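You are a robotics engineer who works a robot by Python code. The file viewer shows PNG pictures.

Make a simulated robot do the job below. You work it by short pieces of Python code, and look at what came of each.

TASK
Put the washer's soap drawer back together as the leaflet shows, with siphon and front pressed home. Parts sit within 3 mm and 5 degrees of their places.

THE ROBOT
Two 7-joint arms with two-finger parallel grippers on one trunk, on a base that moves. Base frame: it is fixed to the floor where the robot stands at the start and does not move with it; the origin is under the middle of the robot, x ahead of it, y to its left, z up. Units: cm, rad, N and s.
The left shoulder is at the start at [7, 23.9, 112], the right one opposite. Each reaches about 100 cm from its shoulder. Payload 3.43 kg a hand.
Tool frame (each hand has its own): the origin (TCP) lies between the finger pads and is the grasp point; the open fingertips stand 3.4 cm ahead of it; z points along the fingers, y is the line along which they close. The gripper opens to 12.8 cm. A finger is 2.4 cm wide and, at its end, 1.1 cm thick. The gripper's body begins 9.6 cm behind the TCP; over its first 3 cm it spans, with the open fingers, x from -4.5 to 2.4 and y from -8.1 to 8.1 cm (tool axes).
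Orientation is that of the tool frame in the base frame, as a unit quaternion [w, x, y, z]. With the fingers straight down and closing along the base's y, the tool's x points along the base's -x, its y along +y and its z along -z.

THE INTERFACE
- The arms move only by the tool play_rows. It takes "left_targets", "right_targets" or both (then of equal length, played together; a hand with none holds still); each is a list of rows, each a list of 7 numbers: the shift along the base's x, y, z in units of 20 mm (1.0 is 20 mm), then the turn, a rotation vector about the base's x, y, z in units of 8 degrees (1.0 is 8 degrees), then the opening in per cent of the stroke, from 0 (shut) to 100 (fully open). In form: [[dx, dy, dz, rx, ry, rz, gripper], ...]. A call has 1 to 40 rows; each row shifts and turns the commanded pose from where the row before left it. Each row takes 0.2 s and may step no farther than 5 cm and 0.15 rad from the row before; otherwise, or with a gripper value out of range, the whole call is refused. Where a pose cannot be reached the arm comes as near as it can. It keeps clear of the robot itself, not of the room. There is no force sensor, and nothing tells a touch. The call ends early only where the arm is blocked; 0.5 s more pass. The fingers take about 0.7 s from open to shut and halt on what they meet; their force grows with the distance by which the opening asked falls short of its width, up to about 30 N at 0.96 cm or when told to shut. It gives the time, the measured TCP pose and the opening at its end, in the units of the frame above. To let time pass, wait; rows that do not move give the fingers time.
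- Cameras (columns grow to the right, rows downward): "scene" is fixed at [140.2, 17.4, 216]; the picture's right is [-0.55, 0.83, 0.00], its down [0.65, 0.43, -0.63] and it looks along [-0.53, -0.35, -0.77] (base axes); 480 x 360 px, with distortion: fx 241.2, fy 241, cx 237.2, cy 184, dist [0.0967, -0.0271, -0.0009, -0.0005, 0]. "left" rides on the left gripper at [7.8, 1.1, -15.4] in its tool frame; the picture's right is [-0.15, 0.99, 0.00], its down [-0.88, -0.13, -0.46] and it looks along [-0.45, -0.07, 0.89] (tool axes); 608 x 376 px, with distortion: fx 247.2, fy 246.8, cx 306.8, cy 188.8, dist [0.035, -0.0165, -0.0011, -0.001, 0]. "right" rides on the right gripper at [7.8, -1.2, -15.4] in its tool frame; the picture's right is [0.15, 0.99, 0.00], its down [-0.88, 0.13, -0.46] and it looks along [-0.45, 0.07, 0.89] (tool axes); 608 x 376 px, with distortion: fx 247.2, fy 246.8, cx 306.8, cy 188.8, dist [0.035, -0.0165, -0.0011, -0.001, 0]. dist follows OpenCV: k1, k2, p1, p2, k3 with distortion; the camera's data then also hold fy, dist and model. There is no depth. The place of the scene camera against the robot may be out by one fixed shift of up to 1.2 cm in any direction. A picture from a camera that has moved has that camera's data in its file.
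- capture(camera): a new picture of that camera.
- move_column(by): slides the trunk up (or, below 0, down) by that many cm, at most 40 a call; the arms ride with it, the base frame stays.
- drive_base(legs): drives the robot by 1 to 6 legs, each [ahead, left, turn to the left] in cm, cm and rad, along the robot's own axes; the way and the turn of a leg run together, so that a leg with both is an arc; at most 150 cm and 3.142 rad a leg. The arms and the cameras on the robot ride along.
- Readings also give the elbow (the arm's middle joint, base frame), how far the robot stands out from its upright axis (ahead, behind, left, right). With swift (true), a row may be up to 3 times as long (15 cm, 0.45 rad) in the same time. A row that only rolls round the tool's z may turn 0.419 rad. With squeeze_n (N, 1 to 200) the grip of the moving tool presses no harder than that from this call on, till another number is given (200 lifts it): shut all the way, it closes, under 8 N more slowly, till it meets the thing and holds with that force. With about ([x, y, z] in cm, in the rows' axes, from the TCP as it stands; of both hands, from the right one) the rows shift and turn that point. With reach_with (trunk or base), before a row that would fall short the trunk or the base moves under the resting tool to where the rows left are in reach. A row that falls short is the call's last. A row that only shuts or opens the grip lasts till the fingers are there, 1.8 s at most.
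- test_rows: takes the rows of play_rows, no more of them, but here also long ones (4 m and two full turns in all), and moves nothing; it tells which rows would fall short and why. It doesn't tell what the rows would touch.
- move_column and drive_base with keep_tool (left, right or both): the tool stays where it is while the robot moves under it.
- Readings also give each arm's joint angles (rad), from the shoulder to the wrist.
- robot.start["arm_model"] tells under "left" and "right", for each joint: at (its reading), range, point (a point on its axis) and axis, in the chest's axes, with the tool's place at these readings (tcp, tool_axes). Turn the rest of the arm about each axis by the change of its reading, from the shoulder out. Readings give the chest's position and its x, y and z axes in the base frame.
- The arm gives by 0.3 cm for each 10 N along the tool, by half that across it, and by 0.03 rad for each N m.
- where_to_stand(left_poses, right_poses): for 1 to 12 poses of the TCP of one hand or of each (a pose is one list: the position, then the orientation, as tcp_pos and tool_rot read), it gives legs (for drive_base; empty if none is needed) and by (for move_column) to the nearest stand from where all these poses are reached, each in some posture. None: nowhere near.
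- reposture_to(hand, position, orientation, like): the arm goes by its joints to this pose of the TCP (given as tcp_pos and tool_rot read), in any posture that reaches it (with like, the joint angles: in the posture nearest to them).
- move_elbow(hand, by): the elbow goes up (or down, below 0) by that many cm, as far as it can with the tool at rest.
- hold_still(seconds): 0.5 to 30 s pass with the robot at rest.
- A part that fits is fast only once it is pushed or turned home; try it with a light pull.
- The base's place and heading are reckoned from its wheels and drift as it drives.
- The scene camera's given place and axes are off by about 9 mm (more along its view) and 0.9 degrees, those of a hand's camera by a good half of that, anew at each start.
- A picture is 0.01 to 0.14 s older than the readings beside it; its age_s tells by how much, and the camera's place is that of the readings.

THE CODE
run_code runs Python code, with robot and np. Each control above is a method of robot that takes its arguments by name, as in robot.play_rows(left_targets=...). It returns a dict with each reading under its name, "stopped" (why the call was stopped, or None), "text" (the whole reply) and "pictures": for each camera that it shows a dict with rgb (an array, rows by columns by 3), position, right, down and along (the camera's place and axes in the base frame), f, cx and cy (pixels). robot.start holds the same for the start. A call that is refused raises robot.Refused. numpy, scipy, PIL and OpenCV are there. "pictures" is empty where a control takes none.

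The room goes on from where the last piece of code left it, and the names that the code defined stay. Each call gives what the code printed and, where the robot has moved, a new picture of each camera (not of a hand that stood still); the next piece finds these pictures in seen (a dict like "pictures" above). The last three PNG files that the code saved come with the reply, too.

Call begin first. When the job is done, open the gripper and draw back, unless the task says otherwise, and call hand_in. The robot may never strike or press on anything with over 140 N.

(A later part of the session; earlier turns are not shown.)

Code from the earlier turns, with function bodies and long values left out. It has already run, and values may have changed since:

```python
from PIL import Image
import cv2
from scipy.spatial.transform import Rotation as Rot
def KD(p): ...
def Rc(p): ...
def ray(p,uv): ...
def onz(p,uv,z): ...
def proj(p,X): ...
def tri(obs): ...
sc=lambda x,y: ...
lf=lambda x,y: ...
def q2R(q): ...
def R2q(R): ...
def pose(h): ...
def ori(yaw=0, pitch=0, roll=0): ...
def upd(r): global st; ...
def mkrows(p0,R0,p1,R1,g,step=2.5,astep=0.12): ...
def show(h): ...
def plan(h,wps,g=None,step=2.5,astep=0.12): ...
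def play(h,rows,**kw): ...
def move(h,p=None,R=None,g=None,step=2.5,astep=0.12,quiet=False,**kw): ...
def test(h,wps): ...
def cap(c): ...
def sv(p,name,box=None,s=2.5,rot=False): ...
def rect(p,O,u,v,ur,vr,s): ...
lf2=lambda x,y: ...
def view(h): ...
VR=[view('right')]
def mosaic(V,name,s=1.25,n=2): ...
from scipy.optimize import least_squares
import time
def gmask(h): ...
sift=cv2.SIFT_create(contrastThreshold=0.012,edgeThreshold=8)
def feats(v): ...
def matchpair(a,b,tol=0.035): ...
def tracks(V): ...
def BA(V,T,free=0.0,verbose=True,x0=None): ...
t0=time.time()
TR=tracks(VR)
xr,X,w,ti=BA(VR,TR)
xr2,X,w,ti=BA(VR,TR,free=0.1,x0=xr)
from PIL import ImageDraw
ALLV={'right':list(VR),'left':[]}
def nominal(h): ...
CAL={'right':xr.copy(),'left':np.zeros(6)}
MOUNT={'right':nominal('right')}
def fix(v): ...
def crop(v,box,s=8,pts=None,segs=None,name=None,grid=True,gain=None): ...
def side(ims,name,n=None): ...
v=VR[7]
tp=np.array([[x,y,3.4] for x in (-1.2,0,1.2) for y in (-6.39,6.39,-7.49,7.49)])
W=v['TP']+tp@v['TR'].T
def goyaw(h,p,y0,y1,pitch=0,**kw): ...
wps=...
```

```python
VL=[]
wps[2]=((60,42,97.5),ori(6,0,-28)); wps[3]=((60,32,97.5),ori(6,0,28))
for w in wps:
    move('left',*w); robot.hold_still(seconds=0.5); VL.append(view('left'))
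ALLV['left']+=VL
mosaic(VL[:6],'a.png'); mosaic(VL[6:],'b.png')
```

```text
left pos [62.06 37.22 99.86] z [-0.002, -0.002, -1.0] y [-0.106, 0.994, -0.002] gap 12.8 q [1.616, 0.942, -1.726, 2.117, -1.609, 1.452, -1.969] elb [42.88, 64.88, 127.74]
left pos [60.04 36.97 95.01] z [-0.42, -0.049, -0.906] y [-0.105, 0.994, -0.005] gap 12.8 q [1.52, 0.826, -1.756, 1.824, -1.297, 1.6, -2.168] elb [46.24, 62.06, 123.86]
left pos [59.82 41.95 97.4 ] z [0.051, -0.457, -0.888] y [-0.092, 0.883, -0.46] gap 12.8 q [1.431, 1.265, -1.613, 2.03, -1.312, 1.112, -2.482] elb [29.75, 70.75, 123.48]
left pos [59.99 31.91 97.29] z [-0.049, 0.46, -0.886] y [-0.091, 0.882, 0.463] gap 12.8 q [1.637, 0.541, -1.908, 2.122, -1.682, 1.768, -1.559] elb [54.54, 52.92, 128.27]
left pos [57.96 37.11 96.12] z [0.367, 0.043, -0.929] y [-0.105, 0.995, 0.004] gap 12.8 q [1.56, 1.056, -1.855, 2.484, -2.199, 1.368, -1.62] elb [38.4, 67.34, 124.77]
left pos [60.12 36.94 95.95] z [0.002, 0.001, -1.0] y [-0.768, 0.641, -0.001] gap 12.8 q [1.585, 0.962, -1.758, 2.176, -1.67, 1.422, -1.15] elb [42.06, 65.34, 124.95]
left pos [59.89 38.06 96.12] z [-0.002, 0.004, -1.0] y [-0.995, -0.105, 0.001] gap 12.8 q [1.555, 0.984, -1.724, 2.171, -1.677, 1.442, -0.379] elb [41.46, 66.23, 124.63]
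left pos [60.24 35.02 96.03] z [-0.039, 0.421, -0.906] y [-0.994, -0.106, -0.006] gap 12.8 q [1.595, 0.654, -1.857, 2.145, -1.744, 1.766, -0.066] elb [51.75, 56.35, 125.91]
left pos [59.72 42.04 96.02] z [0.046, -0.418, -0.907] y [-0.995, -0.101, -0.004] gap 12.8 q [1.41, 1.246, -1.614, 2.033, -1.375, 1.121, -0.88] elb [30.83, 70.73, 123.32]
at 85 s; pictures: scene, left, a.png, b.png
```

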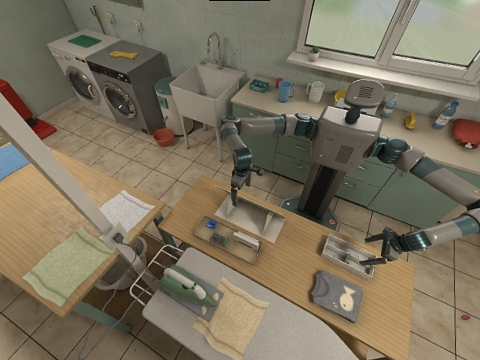

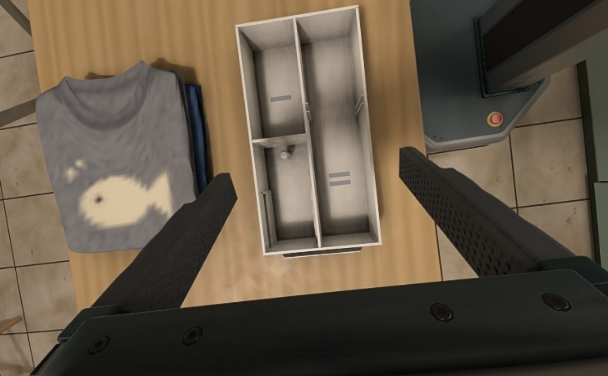

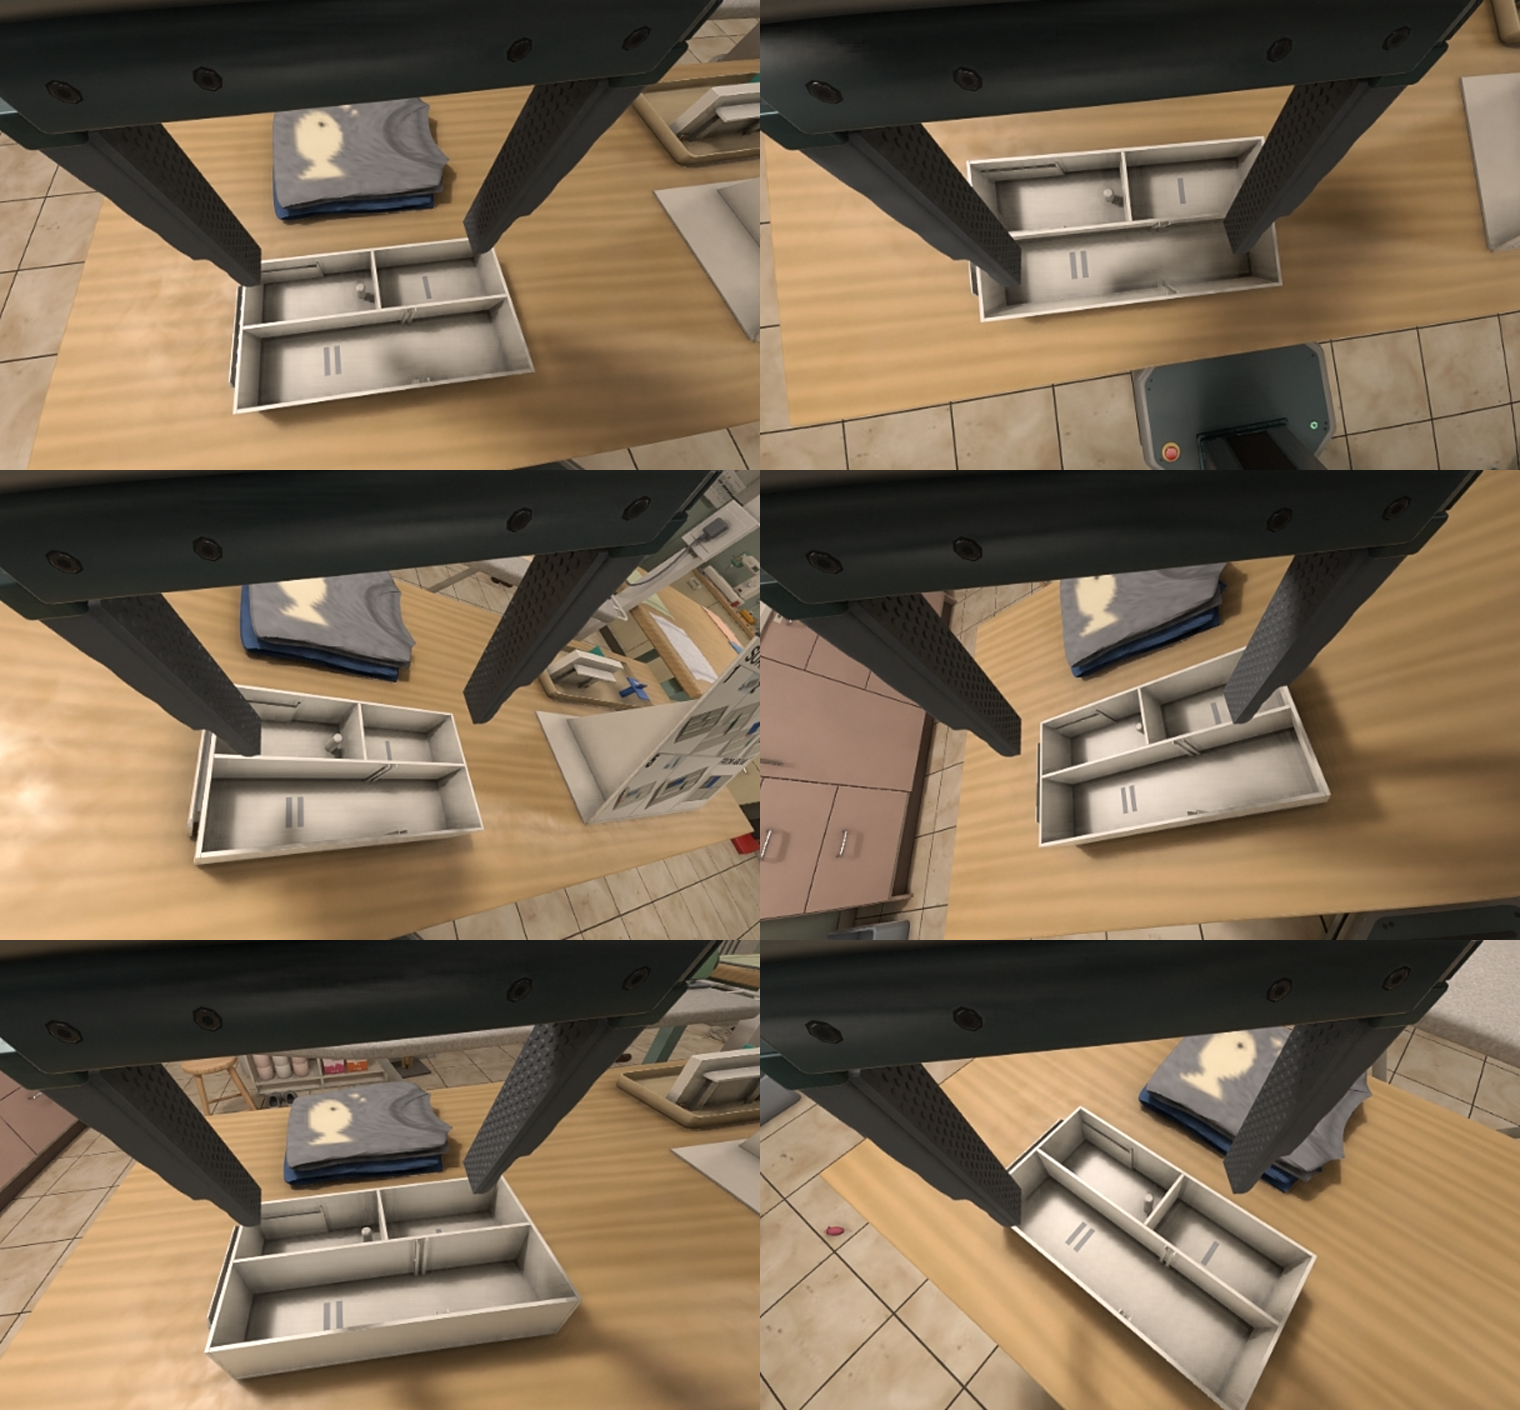

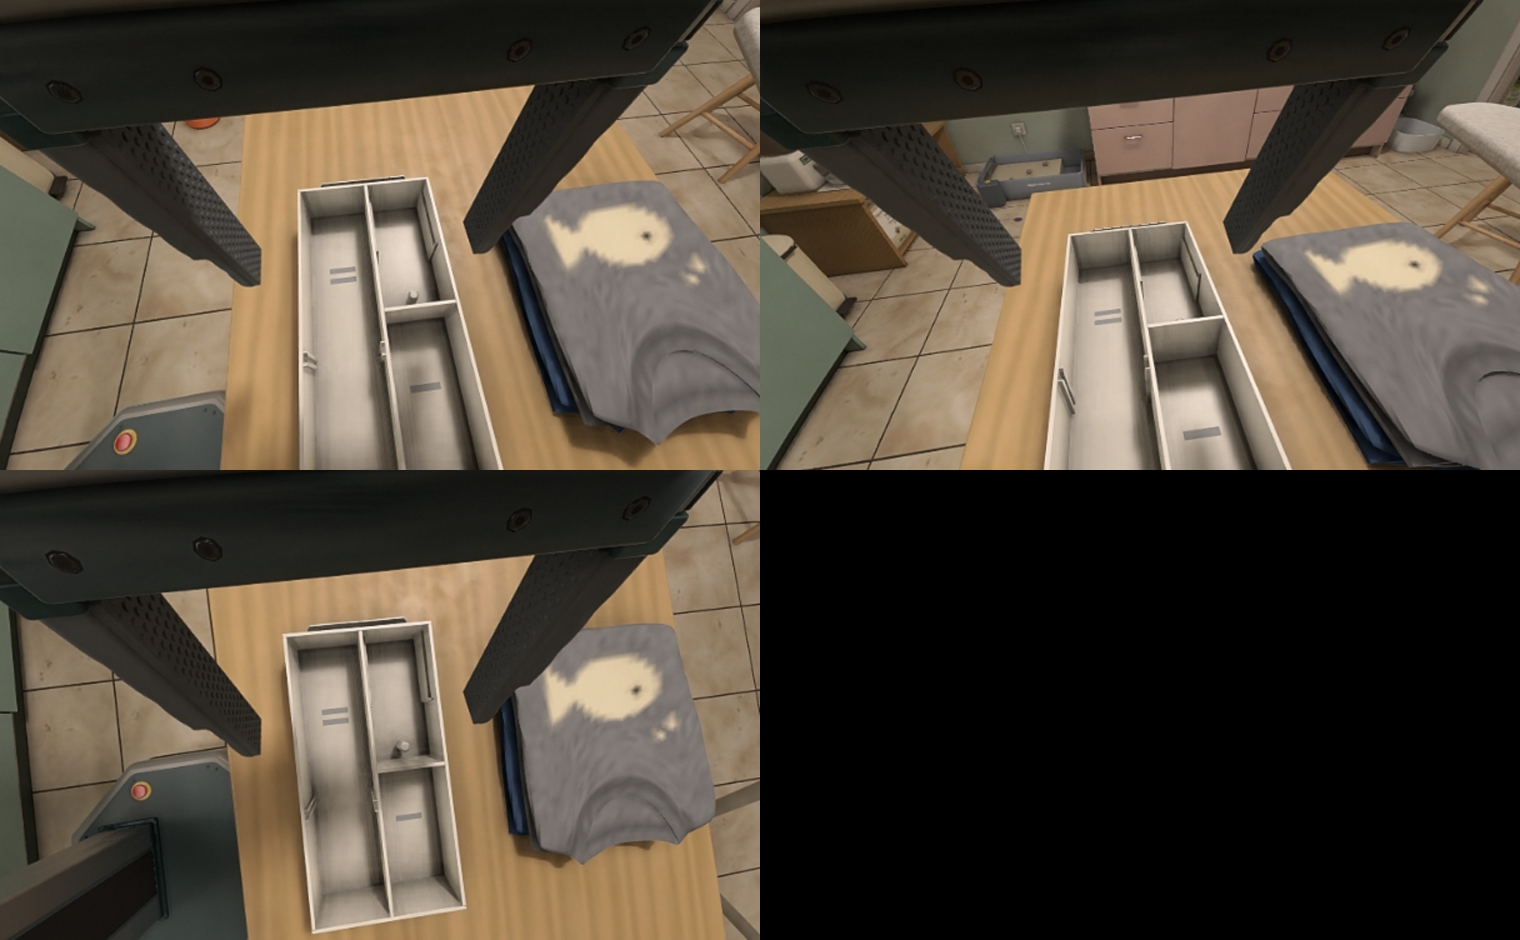

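```python
wps=[((60,38,97),ori(140,0,0)),((60,37,96),ori(186,0,0)),((60,39,96),ori(230,0,0)),((60,40,96),ori(276,0,0)),((59,47,96),ori(276,0,0)),((59,56,92),ori(276,25,0)),((58.5,58,88),ori(276,45,0))]
test('left',wps)
for w in wps:
    r=move('left',*w)
    if r['stopped']: break
    robot.hold_still(seconds=0.5); VL.append(view('left'))
ALLV['left']=list(VL)
mosaic(VL[9:15],'a.png'); sv(VL[-1],'b.png',rot=True)
```

```text
every row is in reach
left pos [60.24 37.99 96.94] z [0.001, -0.003, -1.0] y [-0.643, -0.766, 0.001] gap 12.8 q [1.531, 0.984, -1.696, 2.164, -1.681, 1.449, 0.382] elb [41.08, 66.02, 125.14]
left pos [59.87 36.92 96.03] z [-0.002, -0.004, -1.0] y [0.106, -0.994, 0.004] gap 12.8 q [1.517, 0.965, -1.698, 2.169, -1.695, 1.442, 1.213] elb [41.56, 65.28, 124.47]
left pos [59.97 39.01 95.96] z [0.004, -0.0, -1.0] y [0.764, -0.645, 0.003] gap 12.8 q [1.473, 1.011, -1.644, 2.161, -1.709, 1.466, 1.923] elb [40.1, 66.22, 123.74]
left pos [60.03 39.98 95.94] z [-0.003, -0.003, -1.0] y [0.995, 0.102, -0.003] gap 12.8 q [1.473, 1.028, -1.639, 2.147, -1.696, 1.468, 2.693] elb [39.47, 66.96, 123.59]
left pos [59.13 47.11 96.12] z [-0.007, -0.007, -1.0] y [0.994, 0.113, -0.007] gap 12.8 q [1.461, 1.175, -1.618, 2.101, -1.681, 1.461, 2.506] elb [33.48, 69.71, 123.94]
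left pos [58.97 55.94 91.92] z [0.046, -0.413, -0.91] y [0.995, 0.102, 0.004] gap 12.8 q [1.283, 1.365, -1.567, 1.744, -1.251, 1.164, 1.815] elb [25.5, 71.73, 123.0]
left pos [58.39 58.   88.22] z [0.079, -0.703, -0.706] y [0.994, 0.111, 0.001] gap 12.8 q [1.082, 1.328, -1.539, 1.422, -0.763, 1.178, 1.302] elb [26.15, 71.03, 119.96]
at 100 s; pictures: scene, left, a.png, b.png
```

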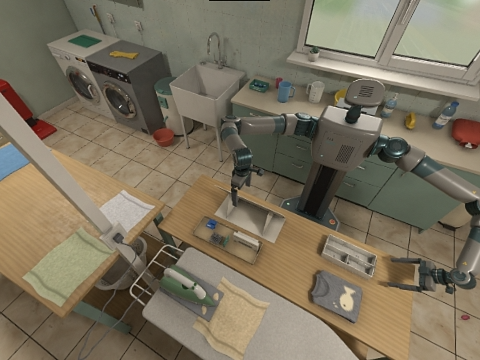

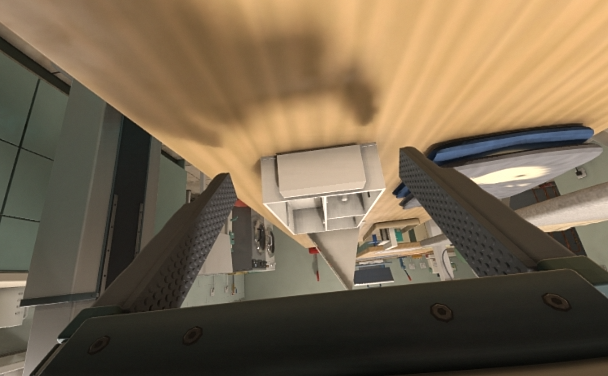

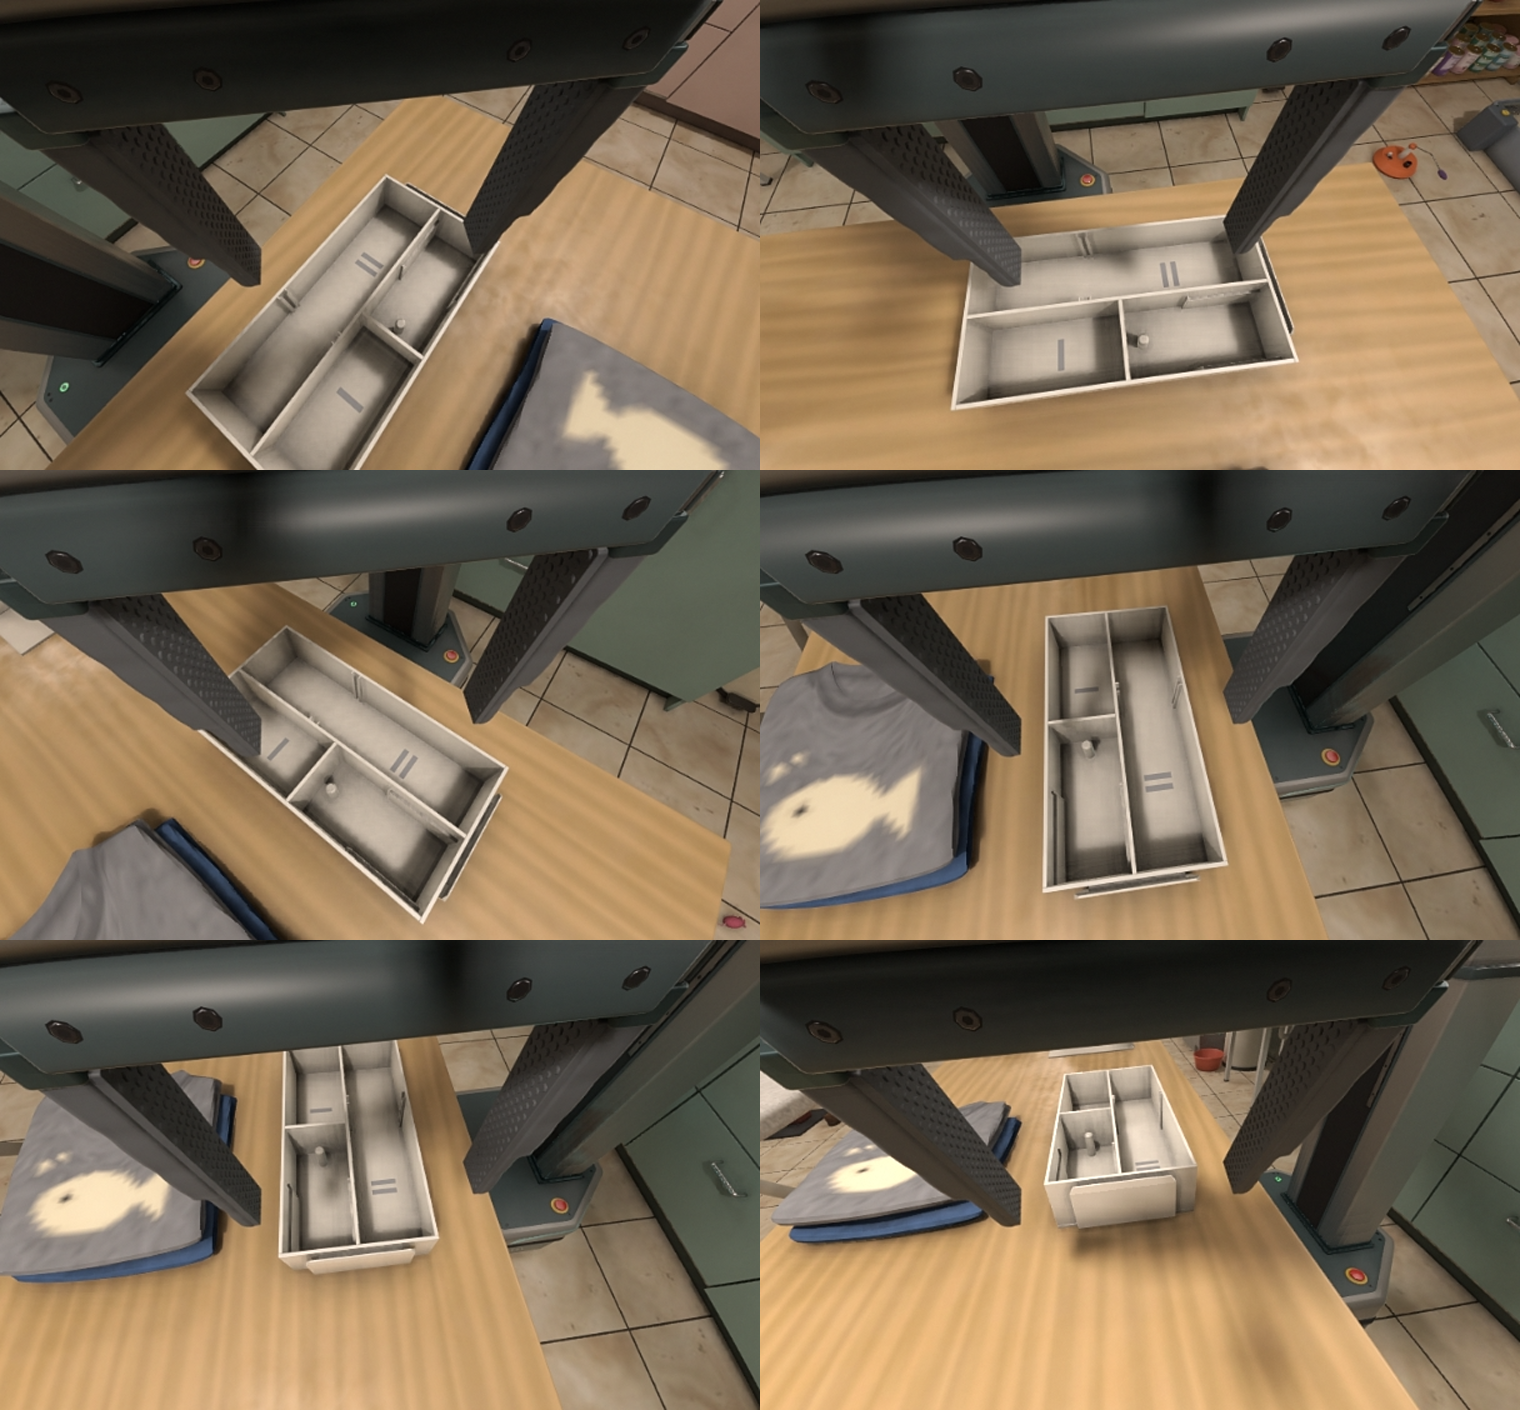

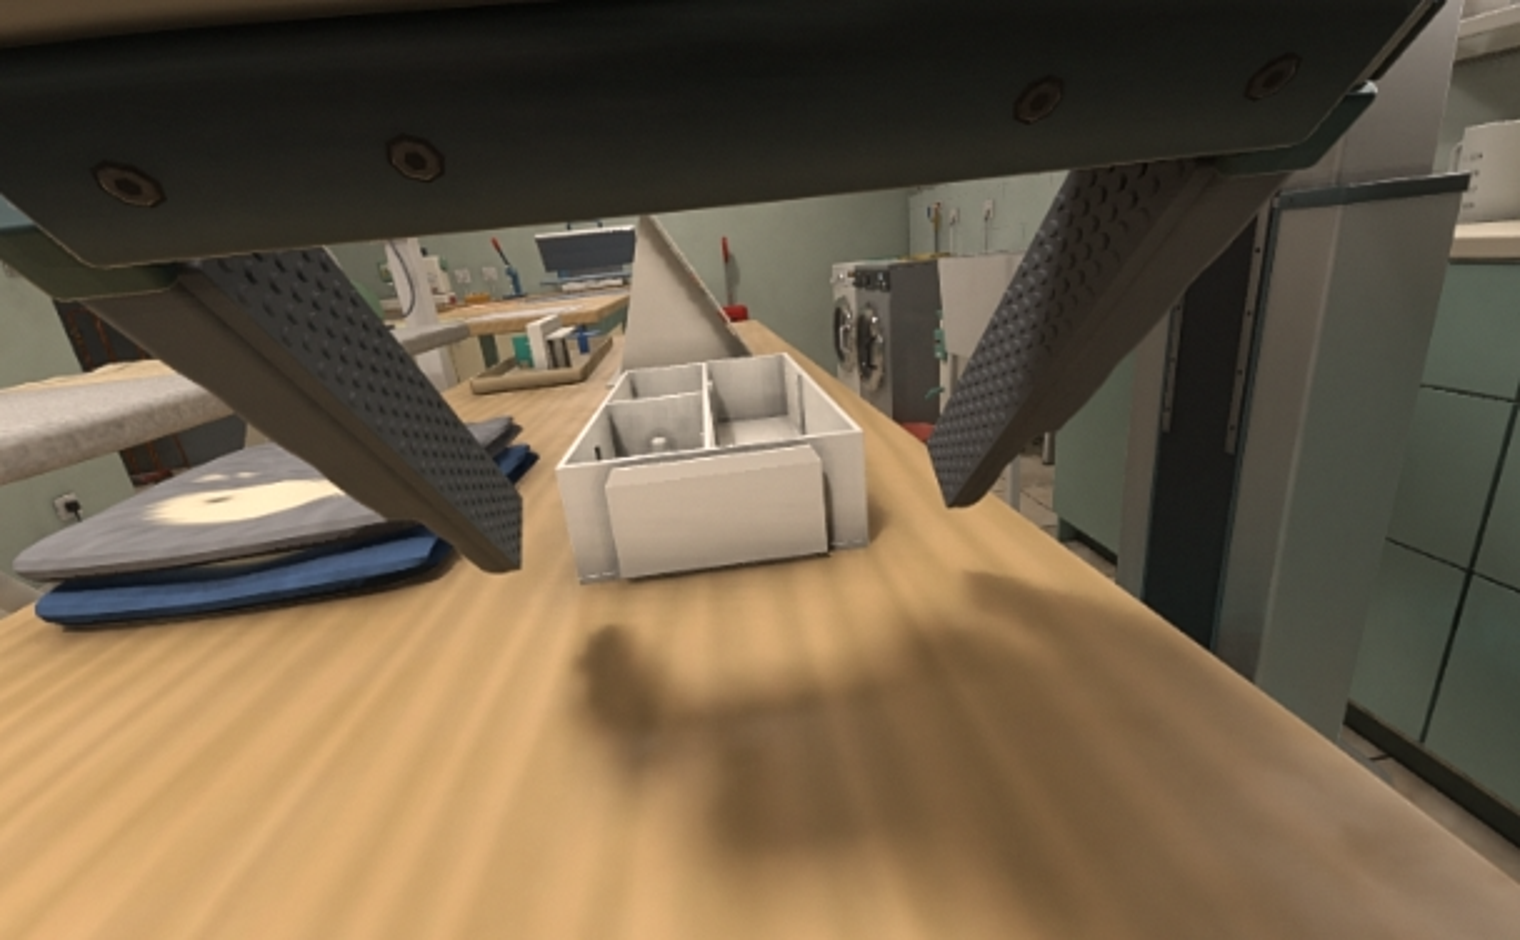

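```python
TL=tracks(VL); print(len(TL))
xl,X,w,ti=BA(VL,TL)
xl2,X,w,ti=BA(VL,TL,free=0.05,x0=xl); print(xl2[6:].reshape(-1,6))
CAL['left']=xl.copy(); MOUNT['left']=nominal('left'); print(MOUNT['left'])
for v in VL: fix(v)
v=VL[0]; W=v['TP']+tp@v['TR'].T
side([crop(v,(195,150,265,230),10,pts=W),crop(v,(375,125,445,205),10,pts=W)],'a.png')
```

```text
477
obs 638 of 1332 rms 0.318 x [-0.383, -0.39, 0.576, 0.059, -0.522, 0.353] sd [0.013, 0.02, 0.061, 0.023, 0.016, 0.025] [59 34 33 27 17 43 71 45 65 34 42 39 56 50 17  6]
obs 793 of 1332 rms 0.233 x [-0.394, -0.449, 1.101, 0.07, -0.475, 0.194] sd [0.023, 0.039, 0.151, 0.034, 0.036, 0.063] [80 40 42 40 31 55 90 61 76 40 45 45 65 56 20  7]
[[-0.04  0.01 -0.08  0.07  0.06  0.  ]
 [ 0.04  0.02 -0.04 -0.02 -0.05  0.03]
 [ 0.08 -0.01  0.02  0.01 -0.01 -0.  ]
 [-0.01 -0.02  0.05  0.07 -0.01 -0.02]
 [ 0.03 -0.   -0.02 -0.13  0.   -0.01]
 [-0.12 -0.02 -0.04 -0.02  0.01 -0.04]
 [-0.01  0.1   0.   -0.01  0.05  0.01]
 [-0.12 -0.    0.04  0.   -0.    0.09]
 [ 0.01 -0.02 -0.03  0.01 -0.01  0.  ]
 [ 0.11 -0.    0.11  0.03 -0.   -0.1 ]
 [ 0.07  0.03  0.    0.01 -0.06  0.02]
 [-0.01 -0.08  0.05 -0.01  0.01 -0.09]
 [ 0.01  0.01  0.05 -0.01  0.02  0.09]
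 [-0.01  0.   -0.11 -0.02 -0.03  0.  ]
 [-0.01  0.01 -0.   -0.    0.02  0.02]
 [-0.08 -0.01 -0.01  0.02  0.   -0.03]]
(array([  7.75,   1.14, -15.41]), array([[-0.15, -0.88, -0.45],
       [ 0.99, -0.13, -0.07],
       [-0.  , -0.46,  0.89]]))
at 100 s; pictures: a.png
```

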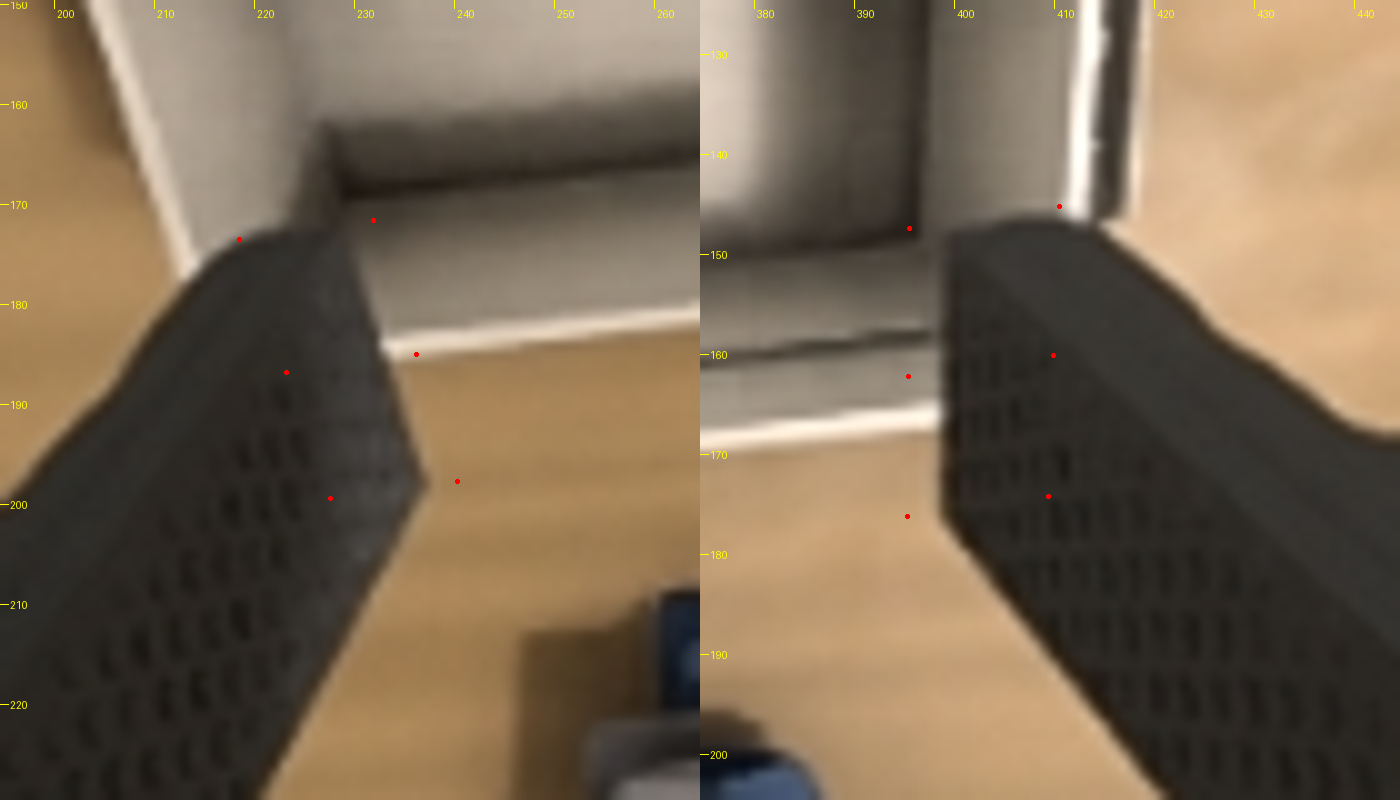

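```python
from scipy.ndimage import map_coordinates, gaussian_filter
ms=lambda x,y:(607-((x%760+.5)/1.25-.5),375-((y%470+.5)/1.25-.5))
C=[tri([(VL[1],ms(*a)),(VL[8],ms(*b)),(VL[12],ms(*c))]) for a,b,c in [((968,161),(431,622),(1044,891)),((1262,138),(465,907),(1046,616)),((1281,284),(313,932),(1166,606)),((983,320),(284,634),(1227,864))]]
for c in C: print(c)
print('mid wall',tri([(VL[8],ms(361,629)),(VL[12],ms(1137,876))]),tri([(VL[8],ms(391,918)),(VL[12],ms(1108,611))]))
print('cross wall',tri([(VL[1],ms(1123,151)),(VL[8],ms(445,763)),(VL[12],ms(1046,722))]))
print('stub',tri([(VL[1],ms(1108,194)),(VL[8],ms(404,746)),(VL[12],ms(1087,745))]))
```

```text
(array([66.45, 49.24, 85.22]), array([0.03, 0.09, 0.11]))
(array([68.05, 24.21, 85.57]), array([0.06, 0.09, 0.02]))
(array([55.11, 22.98, 85.13]), array([0.02, 0.02, 0.02]))
(array([53.35, 48.34, 85.24]), array([0.09, 0.1 , 0.08]))
mid wall (array([59.98, 48.69, 85.56]), array([0.16, 0.16])) (array([61.57, 24.04, 85.85]), array([0.12, 0.12]))
cross wall (array([67.15, 36.44, 85.33]), array([0.04, 0.05, 0.03]))
stub (array([63.9 , 37.86, 82.8 ]), array([0.04, 0.07, 0.03]))
at 100 s; pictures: none, as the robot has not moved
```

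```python
GM={h:gmask(h) for h in ('left','right')}
def fproj(R,Pp,X,v,fs=1.0):
    Xc=(X-Pp)@R; x=Xc[:,0]/Xc[:,2]; y=Xc[:,1]/Xc[:,2]; k1,k2,p1,p2,_=v['dist']; r2=x*x+y*y; d=1+k1*r2+k2*r2*r2
    return np.c_[(x*d+2*p1*x*y+p2*(r2+2*x*x))*v['f']*fs+v['cx'],(y*d+p1*(r2+2*y*y)+2*p2*x*y)*v['fy']*fs+v['cy']]
def camof(v,x=None):
    x=CAL[v['hand']] if x is None else x
    return v['R0']@Rot.from_rotvec(np.radians(x[3:6])).as_matrix(), v['pos0']+v['R0']@x[:3]
def chan(v,c):
    a=v['rgb'].astype(float)
    if c=='L': return a.mean(2)
    if c=='B': return a[...,2]-(a[...,0]+a[...,1])/2
    if c=='G': return a[...,1]-a[...,0]
    if c=='W': return a[...,2]
def search(v,segs,cam=None,rng=2.0,mask=None,minG=6,fs=1.0):
    # segs: list of (A,B,inward or None,channel): inward is a 3D direction toward the side where the channel is higher
    R,Pp=cam or camof(v); out=[]; ch={}
    mask=GM[v['hand']] if mask is None else mask
    for k,(A,B,inw,c) in enumerate(segs):
        if c not in ch: ch[c]=chan(v,c)
        e=fproj(R,Pp,np.array([A,B]),v,fs); Lp=np.linalg.norm(e[1]-e[0]); n=int(min(Lp/3,40))
        if n<2: continue
        t=np.linspace(min(.3,2.5/Lp),1-min(.3,2.5/Lp),n); X=A+t[:,None]*(B-A)
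        if ((X-Pp)@R[:,2]).min()<5: continue
        u=fproj(R,Pp,X,v,fs); tg=fproj(R,Pp,X+(B-A)*1e-3,v,fs)-u; tg/=np.linalg.norm(tg,axis=1)[:,None]; nr=np.c_[-tg[:,1],tg[:,0]]
        if inw is not None: nr*=np.sign(((fproj(R,Pp,X+0.02*np.array(inw),v,fs)-u)*nr).sum(1))[:,None]
        ok=(u[:,0]>4)&(u[:,0]<603)&(u[:,1]>4)&(u[:,1]<371); ok[ok]=mask[u[ok,1].astype(int),u[ok,0].astype(int)]>0
        s=np.arange(-rng-.5,rng+.51,.25); pr=0
        for o in(-1,0,1):
            q=u[:,None]+o*tg[:,None]+s[None,:,None]*nr[:,None]; pr=pr+map_coordinates(ch[c],[q[...,1],q[...,0]],order=3,mode='nearest',prefilter=False)/3
        g=pr[:,4:]-pr[:,:-4]; sg=s[2:-2]
        if inw is None: g=np.abs(g)
        j=g.argmax(1)
        for i in np.where(ok&(j>0)&(j<len(sg)-1)&(g.max(1)>minG))[0]:
            a,b,cc=g[i,j[i]-1:j[i]+2]; off=sg[j[i]]+.25*.5*(a-cc)/(a-2*b+cc-1e-9)
            out.append((k,t[i],*(u[i]+off*nr[i]),*nr[i]))
    return np.array(out).reshape(-1,6)
def efit(V,model,p0,free=None,calh=None,rngs=(4,2.5,1.5,1.5),masks=None,minG=6,verbose=True,prior=None,ffree=False):
    p=dict(p0); free=list(p) if free is None else free; nf=len(free)
    x=np.array([p[k] for k in free],float)
    if calh: x=np.r_[x,CAL[calh],0.]
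    def un(x):
        q=dict(p); q.update(zip(free,x[:nf])); return q
    def cm(v,x): return (camof(v,x[nf:nf+6]),1+x[nf+6]/100*ffree) if v['hand']==calh else (camof(v),1.0)
    for rng in rngs:
        O=[search(v,model(un(x),v),cm(v,x)[0],rng,None if masks is None else masks[i],minG,cm(v,x)[1]) for i,v in enumerate(V)]
        def res(x,split=False):
            q=un(x); rr=[]
            for v,o in zip(V,O):
                if not len(o): rr.append(np.zeros(0)); continue
                sg=model(q,v); A=np.array([s[0] for s in sg]); B=np.array([s[1] for s in sg]); k=o[:,0].astype(int)
                (R,Pp),fs=cm(v,x)
                rr.append(((fproj(R,Pp,A[k]+o[:,1:2]*(B[k]-A[k]),v,fs)-o[:,2:4])*o[:,4:6]).sum(1))
            if split: return rr
            if prior: rr.append(np.array([(q[k]-m)/sd*0.3 for k,(m,sd) in prior.items()]))
            rr.append((x-xs)*1e-3)
            return np.concatenate(rr)
        xs=x.copy(); s=least_squares(res,x,loss='cauchy',f_scale=0.4); x=s.x
    rr=res(x,True); sd=np.sqrt(np.diag(np.linalg.pinv(s.jac.T@s.jac)))*0.4
    if verbose:
        print({k:round(float(a),3) for k,a in zip(free,x)}); print(' sd',sd.round(3).tolist()); print(' n',[len(r) for r in rr],'mad',[round(float(np.median(np.abs(r))),2) if len(r) else None for r in rr])
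        if calh: print(' cal',x[nf:].round(3).tolist())
    return un(x),(x[nf:] if calh else None)
def frame(p):
    R=(Rot.from_euler('z',p['yaw'],degrees=True)*Rot.from_euler('xy',[p.get('rx',0),p.get('ry',0)],degrees=True)).as_matrix(); return np.array([p['x'],p['y'],p['z']]),R
def rectsegs(O,R,x0,x1,y0,y1,z,c,sgn=1):
    f=lambda a,b:O+R@np.array([a,b,z])
    return [(f(x0,y0),f(x1,y0),sgn*R[:,1],c),(f(x0,y1),f(x1,y1),-sgn*R[:,1],c),(f(x0,y0),f(x0,y1),sgn*R[:,0],c),(f(x1,y0),f(x1,y1),-sgn*R[:,0],c)]
def drawer(p,v=None):
    O,R=frame(p); W,Ln,t=p['W']/2,p['L']/2,p['t']
    s=rectsegs(O,R,-W,W,-Ln,Ln,0,'W')
    s+=rectsegs(O,R,-W+t,p['m']-t/2,-Ln+t,Ln-t,0,'W',-1)
    s+=rectsegs(O,R,p['m']+t/2,W-t,-Ln+t,p['c']-t/2,0,'W',-1)
    s+=rectsegs(O,R,p['m']+t/2,W-t,p['c']+t/2,Ln-t,0,'W',-1)
    return s
D0=dict(x=60.74,y=36.2,z=85.25,yaw=3.9,rx=0,ry=0,W=13.15,L=25.3,t=0.25,m=0.1,c=-0.1)
D1,_=efit(VL,drawer,D0)
D2,c2=efit(VL,drawer,D1,calh='left')
D3,c3=efit(VL,drawer,D1,calh='left',ffree=True)
```

```text
{'x': 60.77, 'y': 36.219, 'z': 85.321, 'yaw': 4.07, 'rx': -0.255, 'ry': 0.167, 'W': 13.297, 'L': 25.48, 't': 0.297, 'm': 0.129, 'c': -0.209}
 sd [0.002, 0.003, 0.004, 0.011, 0.023, 0.043, 0.005, 0.005, 0.002, 0.003, 0.004]
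 n [415, 345, 381, 383, 370, 220, 361, 282, 455, 309, 349, 433, 462, 240, 219, 128] mad [0.59, 0.2, 0.64, 0.23, 0.25, 0.9, 0.31, 0.91, 0.12, 0.72, 0.87, 0.31, 0.3, 0.19, 0.39, 0.56]
{'x': 60.714, 'y': 36.209, 'z': 85.383, 'yaw': 4.234, 'rx': 0.053, 'ry': -0.014, 'W': 13.054, 'L': 25.097, 't': 0.301, 'm': 0.142, 'c': -0.178}
 sd [0.002, 0.003, 0.005, 0.023, 0.021, 0.04, 0.008, 0.012, 0.002, 0.003, 0.005, 0.014, 0.011, 0.012, 0.022, 0.026, 0.022, 400.0]
 n [303, 349, 379, 381, 421, 201, 357, 216, 461, 392, 446, 390, 476, 340, 308, 178] mad [1.0, 0.27, 0.42, 0.18, 0.21, 0.31, 0.8, 0.68, 0.46, 0.38, 0.31, 0.76, 0.15, 0.19, 0.16, 0.41]
 cal [-0.352, -0.564, 0.949, -0.131, -0.585, 0.219, 0.0]
{'x': 60.732, 'y': 36.218, 'z': 85.395, 'yaw': 4.196, 'rx': 0.001, 'ry': 0.163, 'W': 13.066, 'L': 25.058, 't': 0.3, 'm': 0.132, 'c': -0.176}
 sd [0.003, 0.003, 0.005, 0.025, 0.023, 0.043, 0.008, 0.013, 0.002, 0.003, 0.005, 0.014, 0.012, 0.032, 0.023, 0.028, 0.023, 0.122]
 n [323, 350, 380, 383, 420, 217, 361, 248, 461, 372, 448, 431, 476, 340, 307, 184] mad [0.92, 0.34, 0.5, 0.2, 0.21, 0.51, 0.55, 0.98, 0.28, 0.48, 0.54, 0.76, 0.18, 0.17, 0.16, 0.49]
 cal [-0.297, -0.553, 1.108, -0.117, -0.669, 0.213, -0.564]
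at 100 s; pictures: none, as the robot has not moved
```

```python
def camof(v,x=None,e=None):
    x=CAL[v['hand']] if x is None else x
    e=v.get('e',np.zeros(6)) if e is None else e
    R=v['R0']@Rot.from_rotvec(np.radians(x[3:6])).as_matrix(); Pp=v['pos0']+v['R0']@x[:3]
    return Rot.from_rotvec(np.radians(e[3:])).as_matrix()@R, Pp+e[:3]
def fix(v):
    R,Pp=camof(v); v['position']=Pp; v['right'],v['down'],v['along']=R.T
    x=CAL[v['hand']]; mp,mR=MOUNT[v['hand']]
    tR=mR@Rot.from_rotvec(np.radians(x[3:6])).as_matrix(); tpos=mp+mR@x[:3]
    v['TR']=R@tR.T; v['TP']=Pp-v['TR']@tpos
    return v
def efit(V,model,p0,free=None,calh=None,rngs=(4,2.5,1.5,1.5),masks=None,minG=6,verbose=True,prior=None,vfree=None,calprior=None):
    p=dict(p0); free=list(p) if free is None else free; nf=len(free); nV=len(V)
    g=np.array([p[k] for k in free],float)
    if calh: g=np.r_[g,CAL[calh]]
    ng=len(g); E=np.array([v.get('e',np.zeros(6)) for v in V],float)
    def un(g):
        q=dict(p); q.update(zip(free,map(float,g[:nf]))); return q
    def cm(v,g,e): return camof(v,g[nf:] if v['hand']==calh else None,e)
    def pts(v,o,g):
        sg=model(un(g),v); A=np.array([s[0] for s in sg]); B=np.array([s[1] for s in sg]); k=o[:,0].astype(int); return A[k]+o[:,1:2]*(B[k]-A[k])
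    def rs(v,o,X,c): return ((fproj(*c,X,v)-o[:,2:4])*o[:,4:6]).sum(1)
    N=ng+(6*nV if vfree else 0); sig=0.5
    for rng in rngs:
        O=[search(v,model(un(g),v),cm(v,g,E[i]),rng,None if masks is None else masks[i],minG) for i,v in enumerate(V)]
        for it in range(4):
            H=np.eye(N)*1e-2; b=np.zeros(N); RR=[]
            for i,(v,o) in enumerate(zip(V,O)):
                if not len(o): RR.append(np.zeros(0)); continue
                X=pts(v,o,g); c=cm(v,g,E[i]); r=rs(v,o,X,c); RR.append(r); J=np.zeros((len(r),N))
                for k in range(ng):
                    g2=g.copy(); g2[k]+=1e-3; J[:,k]=((rs(v,o,pts(v,o,g2),c) if k<nf else rs(v,o,X,cm(v,g2,E[i])))-r)/1e-3
                if vfree:
                    for k in range(6):
                        e2=E[i].copy(); e2[k]+=1e-3; J[:,ng+6*i+k]=(rs(v,o,X,cm(v,g,e2))-r)/1e-3
                wt=1/(1+(r/max(0.35,rng/3))**2)/sig**2; H+=J.T@(J*wt[:,None]); b+=J.T@(r*wt)
            if vfree:
                sd=np.tile([vfree[0]]*3+[vfree[1]]*3,nV); ix=np.arange(ng,N); H[ix,ix]+=1/sd**2; b[ix]+=E.ravel()/sd**2
            for k,(m,sd) in (prior or {}).items():
                if k in free: j=free.index(k); H[j,j]+=1/sd**2; b[j]+=(g[j]-m)/sd**2
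            d=-np.linalg.solve(H,b); g=g+d[:ng]
            if vfree: E=E+d[ng:].reshape(nV,6)
    if vfree:
        for v,e in zip(V,E): v['e']=e.copy()
    if calh: CAL[calh]=g[nf:].copy()
    for v in V: fix(v)
    if verbose:
        sd=np.sqrt(np.diag(np.linalg.inv(H)))[:ng]
        print(' '.join(f'{k}={a:.3f}({s:.3f})' for k,a,s in zip(free+['c']*6,g,sd))); print(' n',[len(r) for r in RR],'mad',[round(float(np.median(np.abs(r))),2) if len(r) else None for r in RR])
    return un(g)
t0=time.time()
D2=efit(VL,drawer,dict(D2,rx=0,ry=0),free=['x','y','z','yaw','W','L','t','m','c'],calh='left',vfree=(0.08,0.1)); print(time.time()-t0)
mp,mR=MOUNT['left']
for v in VL: print(v['e'], v['tcp']+v['Rt']@mp-v['pos0'], np.degrees(Rot.from_matrix(v['Rt']@mR@v['R0'].T).as_rotvec()))
v=VL[0]; print(proj(v,v['TP']+np.array([[1.2,-6.4,3.4],[-1.2,-6.4,3.4],[1.2,6.4,3.4],[-1.2,6.4,3.4]])@v['TR'].T))
```

```text
x=60.759(0.024) y=36.211(0.029) z=85.398(0.069) yaw=4.296(0.098) W=13.038(0.062) L=25.077(0.119) t=0.293(0.002) m=0.147(0.002) c=-0.151(0.004) c=-0.387(0.032) c=-0.480(0.046) c=0.976(0.156) c=0.029(0.035) c=-0.484(0.061) c=0.195(0.088)
 n [419, 350, 387, 379, 423, 432, 360, 337, 453, 405, 450, 432, 475, 339, 310, 204] mad [0.08, 0.09, 0.12, 0.08, 0.1, 0.06, 0.08, 0.13, 0.09, 0.07, 0.09, 0.07, 0.09, 0.11, 0.16, 0.37]
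3.4570467472076416
[-0.09 -0.   -0.03  0.04  0.03 -0.01] [-0.15  0.08 -0.08] [0.21 0.01 0.08]
[ 0.06  0.03 -0.   -0.02 -0.02  0.07] [-0.02  0.16  0.05] [-0.16 -0.02  0.13]
[ 0.07 -0.02  0.04 -0.01 -0.06  0.  ] [ 0.08 -0.05  0.02] [ 0.14 -0.11 -0.1 ]
[-0.02 -0.04  0.08  0.08 -0.   -0.07] [-0.11  0.02  0.12] [-0.05  0.14  0.01]
[ 0.03 -0.06 -0.02 -0.05 -0.05 -0.01] [-0.04  0.06 -0.01] [-0.02 -0.02 -0.15]
[-0.11 -0.03 -0.01 -0.02  0.05 -0.04] [-0.08 -0.06 -0.08] [-0.04  0.07 -0.  ]
[-0.01  0.1  -0.01  0.03  0.03  0.06] [-0.05  0.17  0.05] [-0.09  0.04  0.05]
[-0.07  0.02 -0.    0.06  0.06  0.15] [-0.    0.1   0.09] [0.04 0.04 0.16]
[-0.01 -0.   -0.01 -0.04 -0.    0.04] [-0.18  0.01  0.06] [-0.   -0.15  0.04]
[ 0.11  0.01  0.09  0.06  0.01 -0.09] [0.14 0.12 0.17] [ 0.04 -0.1  -0.01]
[ 0.06  0.04 -0.05  0.05 -0.03 -0.01] [-0.1   0.1  -0.01] [ 0.02 -0.15  0.04]
[-0.05 -0.07 -0.05  0.05  0.03 -0.06] [-0.2   0.02 -0.12] [-0.02 -0.05 -0.01]
[ 0.02  0.02  0.06 -0.05 -0.02  0.07] [-0.03  0.05 -0.  ] [-0.02  0.01  0.06]
[ 0.02 -0.01 -0.11 -0.02  0.01 -0.01] [ 0.03  0.15 -0.16] [-0.2   0.11  0.12]
[ 0.03  0.03  0.    0.02 -0.03 -0.03] [-0.04  0.   -0.08] [-0.13 -0.06 -0.1 ]
[-0.03 -0.01  0.02  0.17  0.06 -0.02] [-0.09 -0.02  0.11] [-0.04 -0.12  0.09]
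[[230.09 172.04]
 [238.73 198.65]
 [397.52 147.84]
 [397.12 177.14]]
at 100 s; pictures: none, as the robot has not moved
```

```python
move('left',(58,62,104),ori(276,25,0))
def P7(p,R): return [float(a) for a in list(p)+list(R2q(R))]
poses=[P7((84,-39,86),ori(-264)),P7((90,-31,85),ori(-84)),P7((88,-25,86),ori(6)),P7((81,-16,89),ori(-84)),P7((59.7,50,89),ori(4)),P7((59.7,50,100),ori(4)),P7((63.9,38,87),ori(-86)),P7((63.5,45,87),ori(-86)),P7((57.7,33,87),ori(4))]
r=robot.where_to_stand(right_poses=poses); print(r['text'])
```

```text
left pos [ 58.03  62.01 103.74] z [0.042, -0.417, -0.908] y [0.995, 0.101, -0.001] gap 12.8 q [1.426, 1.438, -1.433, 1.656, -1.166, 1.478, 1.759] elb [22.54, 72.36, 125.48]
legs: [[0.0, 7.5, 0.0], [0.0, 0.0, 0.524]]
by: -10.0
at 103 s; pictures: scene, left
```

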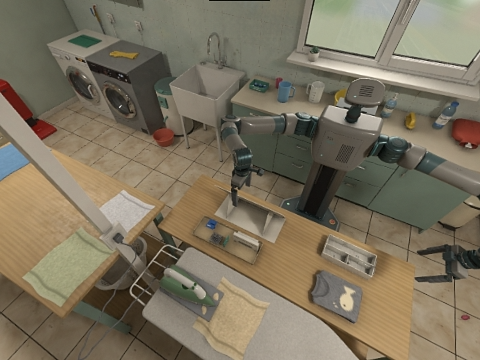

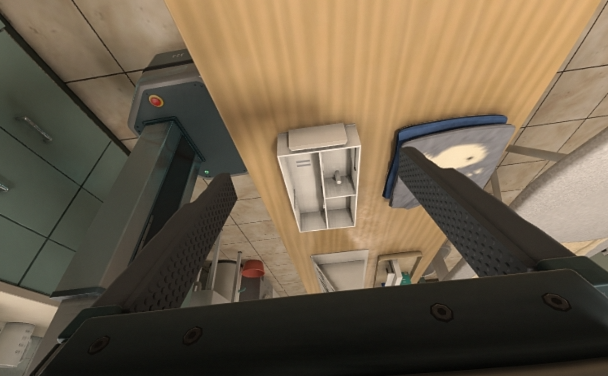

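```python
r=upd(robot.drive_base(legs=[[0,8,0],[0,0,0.2]])); print(r['text'])
r=robot.where_to_stand(right_poses=poses); print(r['text'])
```

```text
time: 105.3
left_tcp_pos: [44.57, 77.66, 103.69]
left_tool_rot: [0.173, 0.577, 0.788, -0.128]
left_finger_gap: 12.8
left_joint angles: [1.426, 1.438, -1.433, 1.656, -1.166, 1.477, 1.759]
left_elbow: [8.14, 80.64, 125.75]
right_tcp_pos: [83.09, -0.16, 119.93]
right_tool_rot: [0.002, 0.591, 0.807, 0.0]
right_finger_gap: 12.78
right_joint angles: [1.824, 0.853, -1.492, 1.599, -1.396, 1.833, -0.792]
right_elbow: [64.88, -27.57, 134.4]
trunk travel left (down, up): [-74.5, 19.5]
robot x, y, heading: [13.43, 12.62, 0.314]
stands out: [70.5, 29.9, 72.8, 61.7]
chest position: [13.66, 13.06, 126.55]
chest axes: [[0.9514, 0.3081, -0.0035], [-0.3081, 0.9514, -0.0005], [0.0032, 0.0015, 1.0]]
legs: [[0.0, 0.0, 0.262]]
by: -10.0
at 105 s; pictures: scene, right, left
```

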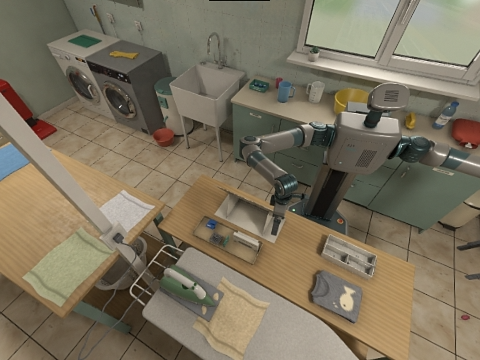

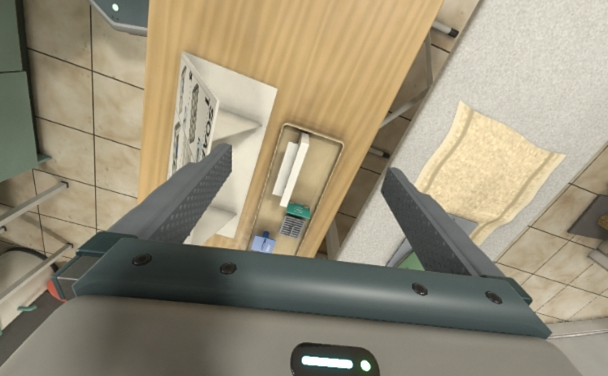

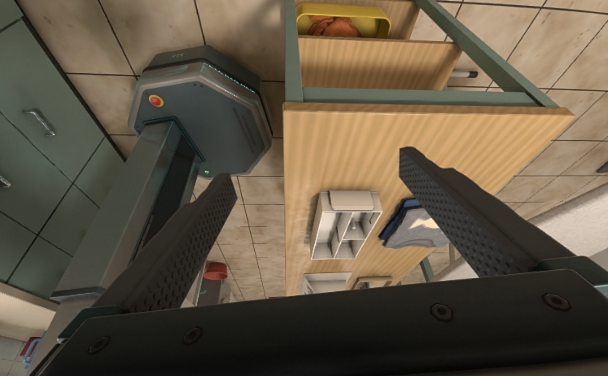

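```python
test('right',[((70,20,115),ori(-86)),((60,40,100),ori(-40)),((59.7,50,100),ori(4)),((59.7,50,87),ori(4))])
test('right',[((70,20,115),ori(-86)),((63.5,45,100),ori(-86)),((63.5,45,85),ori(-86))])
test('right',[((90,-31,115),ori(-84)),((90,-31,84),ori(-84))])
test('right',[((88,-25,115),ori(6)),((88,-25,84),ori(6))])
test('right',[((88,-25,115),ori(-174)),((86,-39,110),ori(-264)),((84,-39,85),ori(-264))])
```

```text
every row is in reach
every row is in reach
every row is in reach
every row is in reach
every row is in reach
at 105 s; pictures: scene
```

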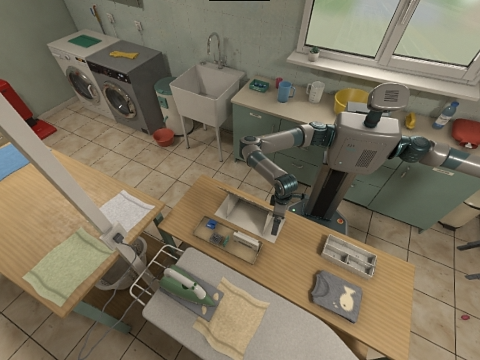

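```python
MOUNT['right']=(np.array([7.76,-1.17,-15.38]),MOUNT['right'][1]); MOUNT['left']=(np.array([7.76,1.14,-15.38]),MOUNT['left'][1])
def avgpose(v):
    if 'posP' not in v: v['posP']=v['pos0'].copy(); v['RP']=v['R0'].copy()
    mp,mR=MOUNT[v['hand']]
    v['pos0']=(v['posP']+v['tcp']+v['Rt']@mp)/2; v['R0']=Rot.from_matrix([v['RP'],v['Rt']@mR]).mean().as_matrix(); v['e']=np.zeros(6)
    return fix(v)
_view=view
def look(h,wait=0.5):
    if wait: upd(robot.hold_still(seconds=wait))
    return avgpose(_view(h))
for v in VR+VL: avgpose(v)
move('right',(70,20,115),ori(-86))
VD=[]
wps=[((61,36,97),ori(-86,0,0)),((61,42,97),ori(-86,-25,0)),((61,36,98),ori(-86,0,25)),((61,36,98),ori(-86,0,-25)),((61,36,96),ori(-40,0,0)),((61,36,96),ori(4,0,0)),((61,36,95),ori(4,-25,0)),((59,36,96),ori(4,22,0)),((61,32,98),ori(4,0,28))]
test('right',wps)
for w in wps:
    r=move('right',*w)
    if r['stopped']: break
    VD.append(look('right'))
mosaic(VD[:6],'a.png'); mosaic(VD[6:],'b.png')
```

```text
right pos [ 69.98  20.31 115.1 ] z [-0.001, -0.004, -1.0] y [0.997, 0.075, -0.002] gap 12.78 q [1.833, 0.517, -1.585, 1.836, -1.323, 1.625, -0.009] elb [68.44, -13.73, 136.22]
every row is in reach
right pos [60.96 35.87 96.72] z [0.001, -0.001, -1.0] y [0.998, 0.065, 0.001] gap 12.78 q [1.578, 0.131, -1.735, 1.733, -1.593, 1.408, 0.279] elb [68.88, 2.85, 125.97]
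right pos [61.13 41.79 97.29] z [-0.033, 0.423, -0.906] y [0.998, 0.07, -0.003] gap 12.78 q [1.459, 0.234, -1.635, 1.819, -1.827, 1.089, 0.3] elb [69.75, -1.35, 121.56]
right pos [60.71 36.06 97.93] z [0.426, 0.032, -0.904] y [0.902, 0.058, 0.427] gap 12.78 q [1.653, 0.028, -1.847, 1.944, -1.963, 1.539, 0.644] elb [67.43, 7.54, 129.24]
right pos [61.21 36.12 98.01] z [-0.43, -0.021, -0.903] y [0.9, 0.065, -0.43] gap 12.78 q [1.452, 0.143, -1.576, 1.426, -1.243, 1.543, -0.058] elb [68.78, 2.27, 121.21]
right pos [60.89 35.96 96.11] z [0.008, -0.001, -1.0] y [0.641, 0.767, 0.005] gap 12.78 q [1.522, 0.133, -1.689, 1.731, -1.649, 1.454, -0.525] elb [68.56, 2.94, 124.15]
right pos [61.   35.96 95.79] z [-0.002, -0.004, -1.0] y [-0.066, 0.998, -0.004] gap 12.78 q [1.529, 0.131, -1.702, 1.717, -1.632, 1.443, -1.299] elb [68.45, 3.15, 124.39]
right pos [61.02 35.88 94.99] z [-0.425, -0.027, -0.905] y [-0.078, 0.997, 0.007] gap 12.78 q [1.405, 0.14, -1.587, 1.414, -1.292, 1.529, -1.651] elb [68.36, 2.61, 119.23]
right pos [58.82 36.18 96.12] z [0.372, 0.033, -0.928] y [-0.072, 0.997, 0.006] gap 12.78 q [1.625, 0.019, -1.843, 1.948, -1.944, 1.517, -0.918] elb [67.23, 7.88, 127.45]
right pos [61.09 31.91 98.06] z [-0.03, 0.467, -0.884] y [-0.065, 0.881, 0.468] gap 12.78 q [1.478, 0.482, -1.658, 2.08, -1.862, 1.033, -1.246] elb [69.95, -11.88, 122.03]
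at 129 s; pictures: scene, right, a.png, b.png
```

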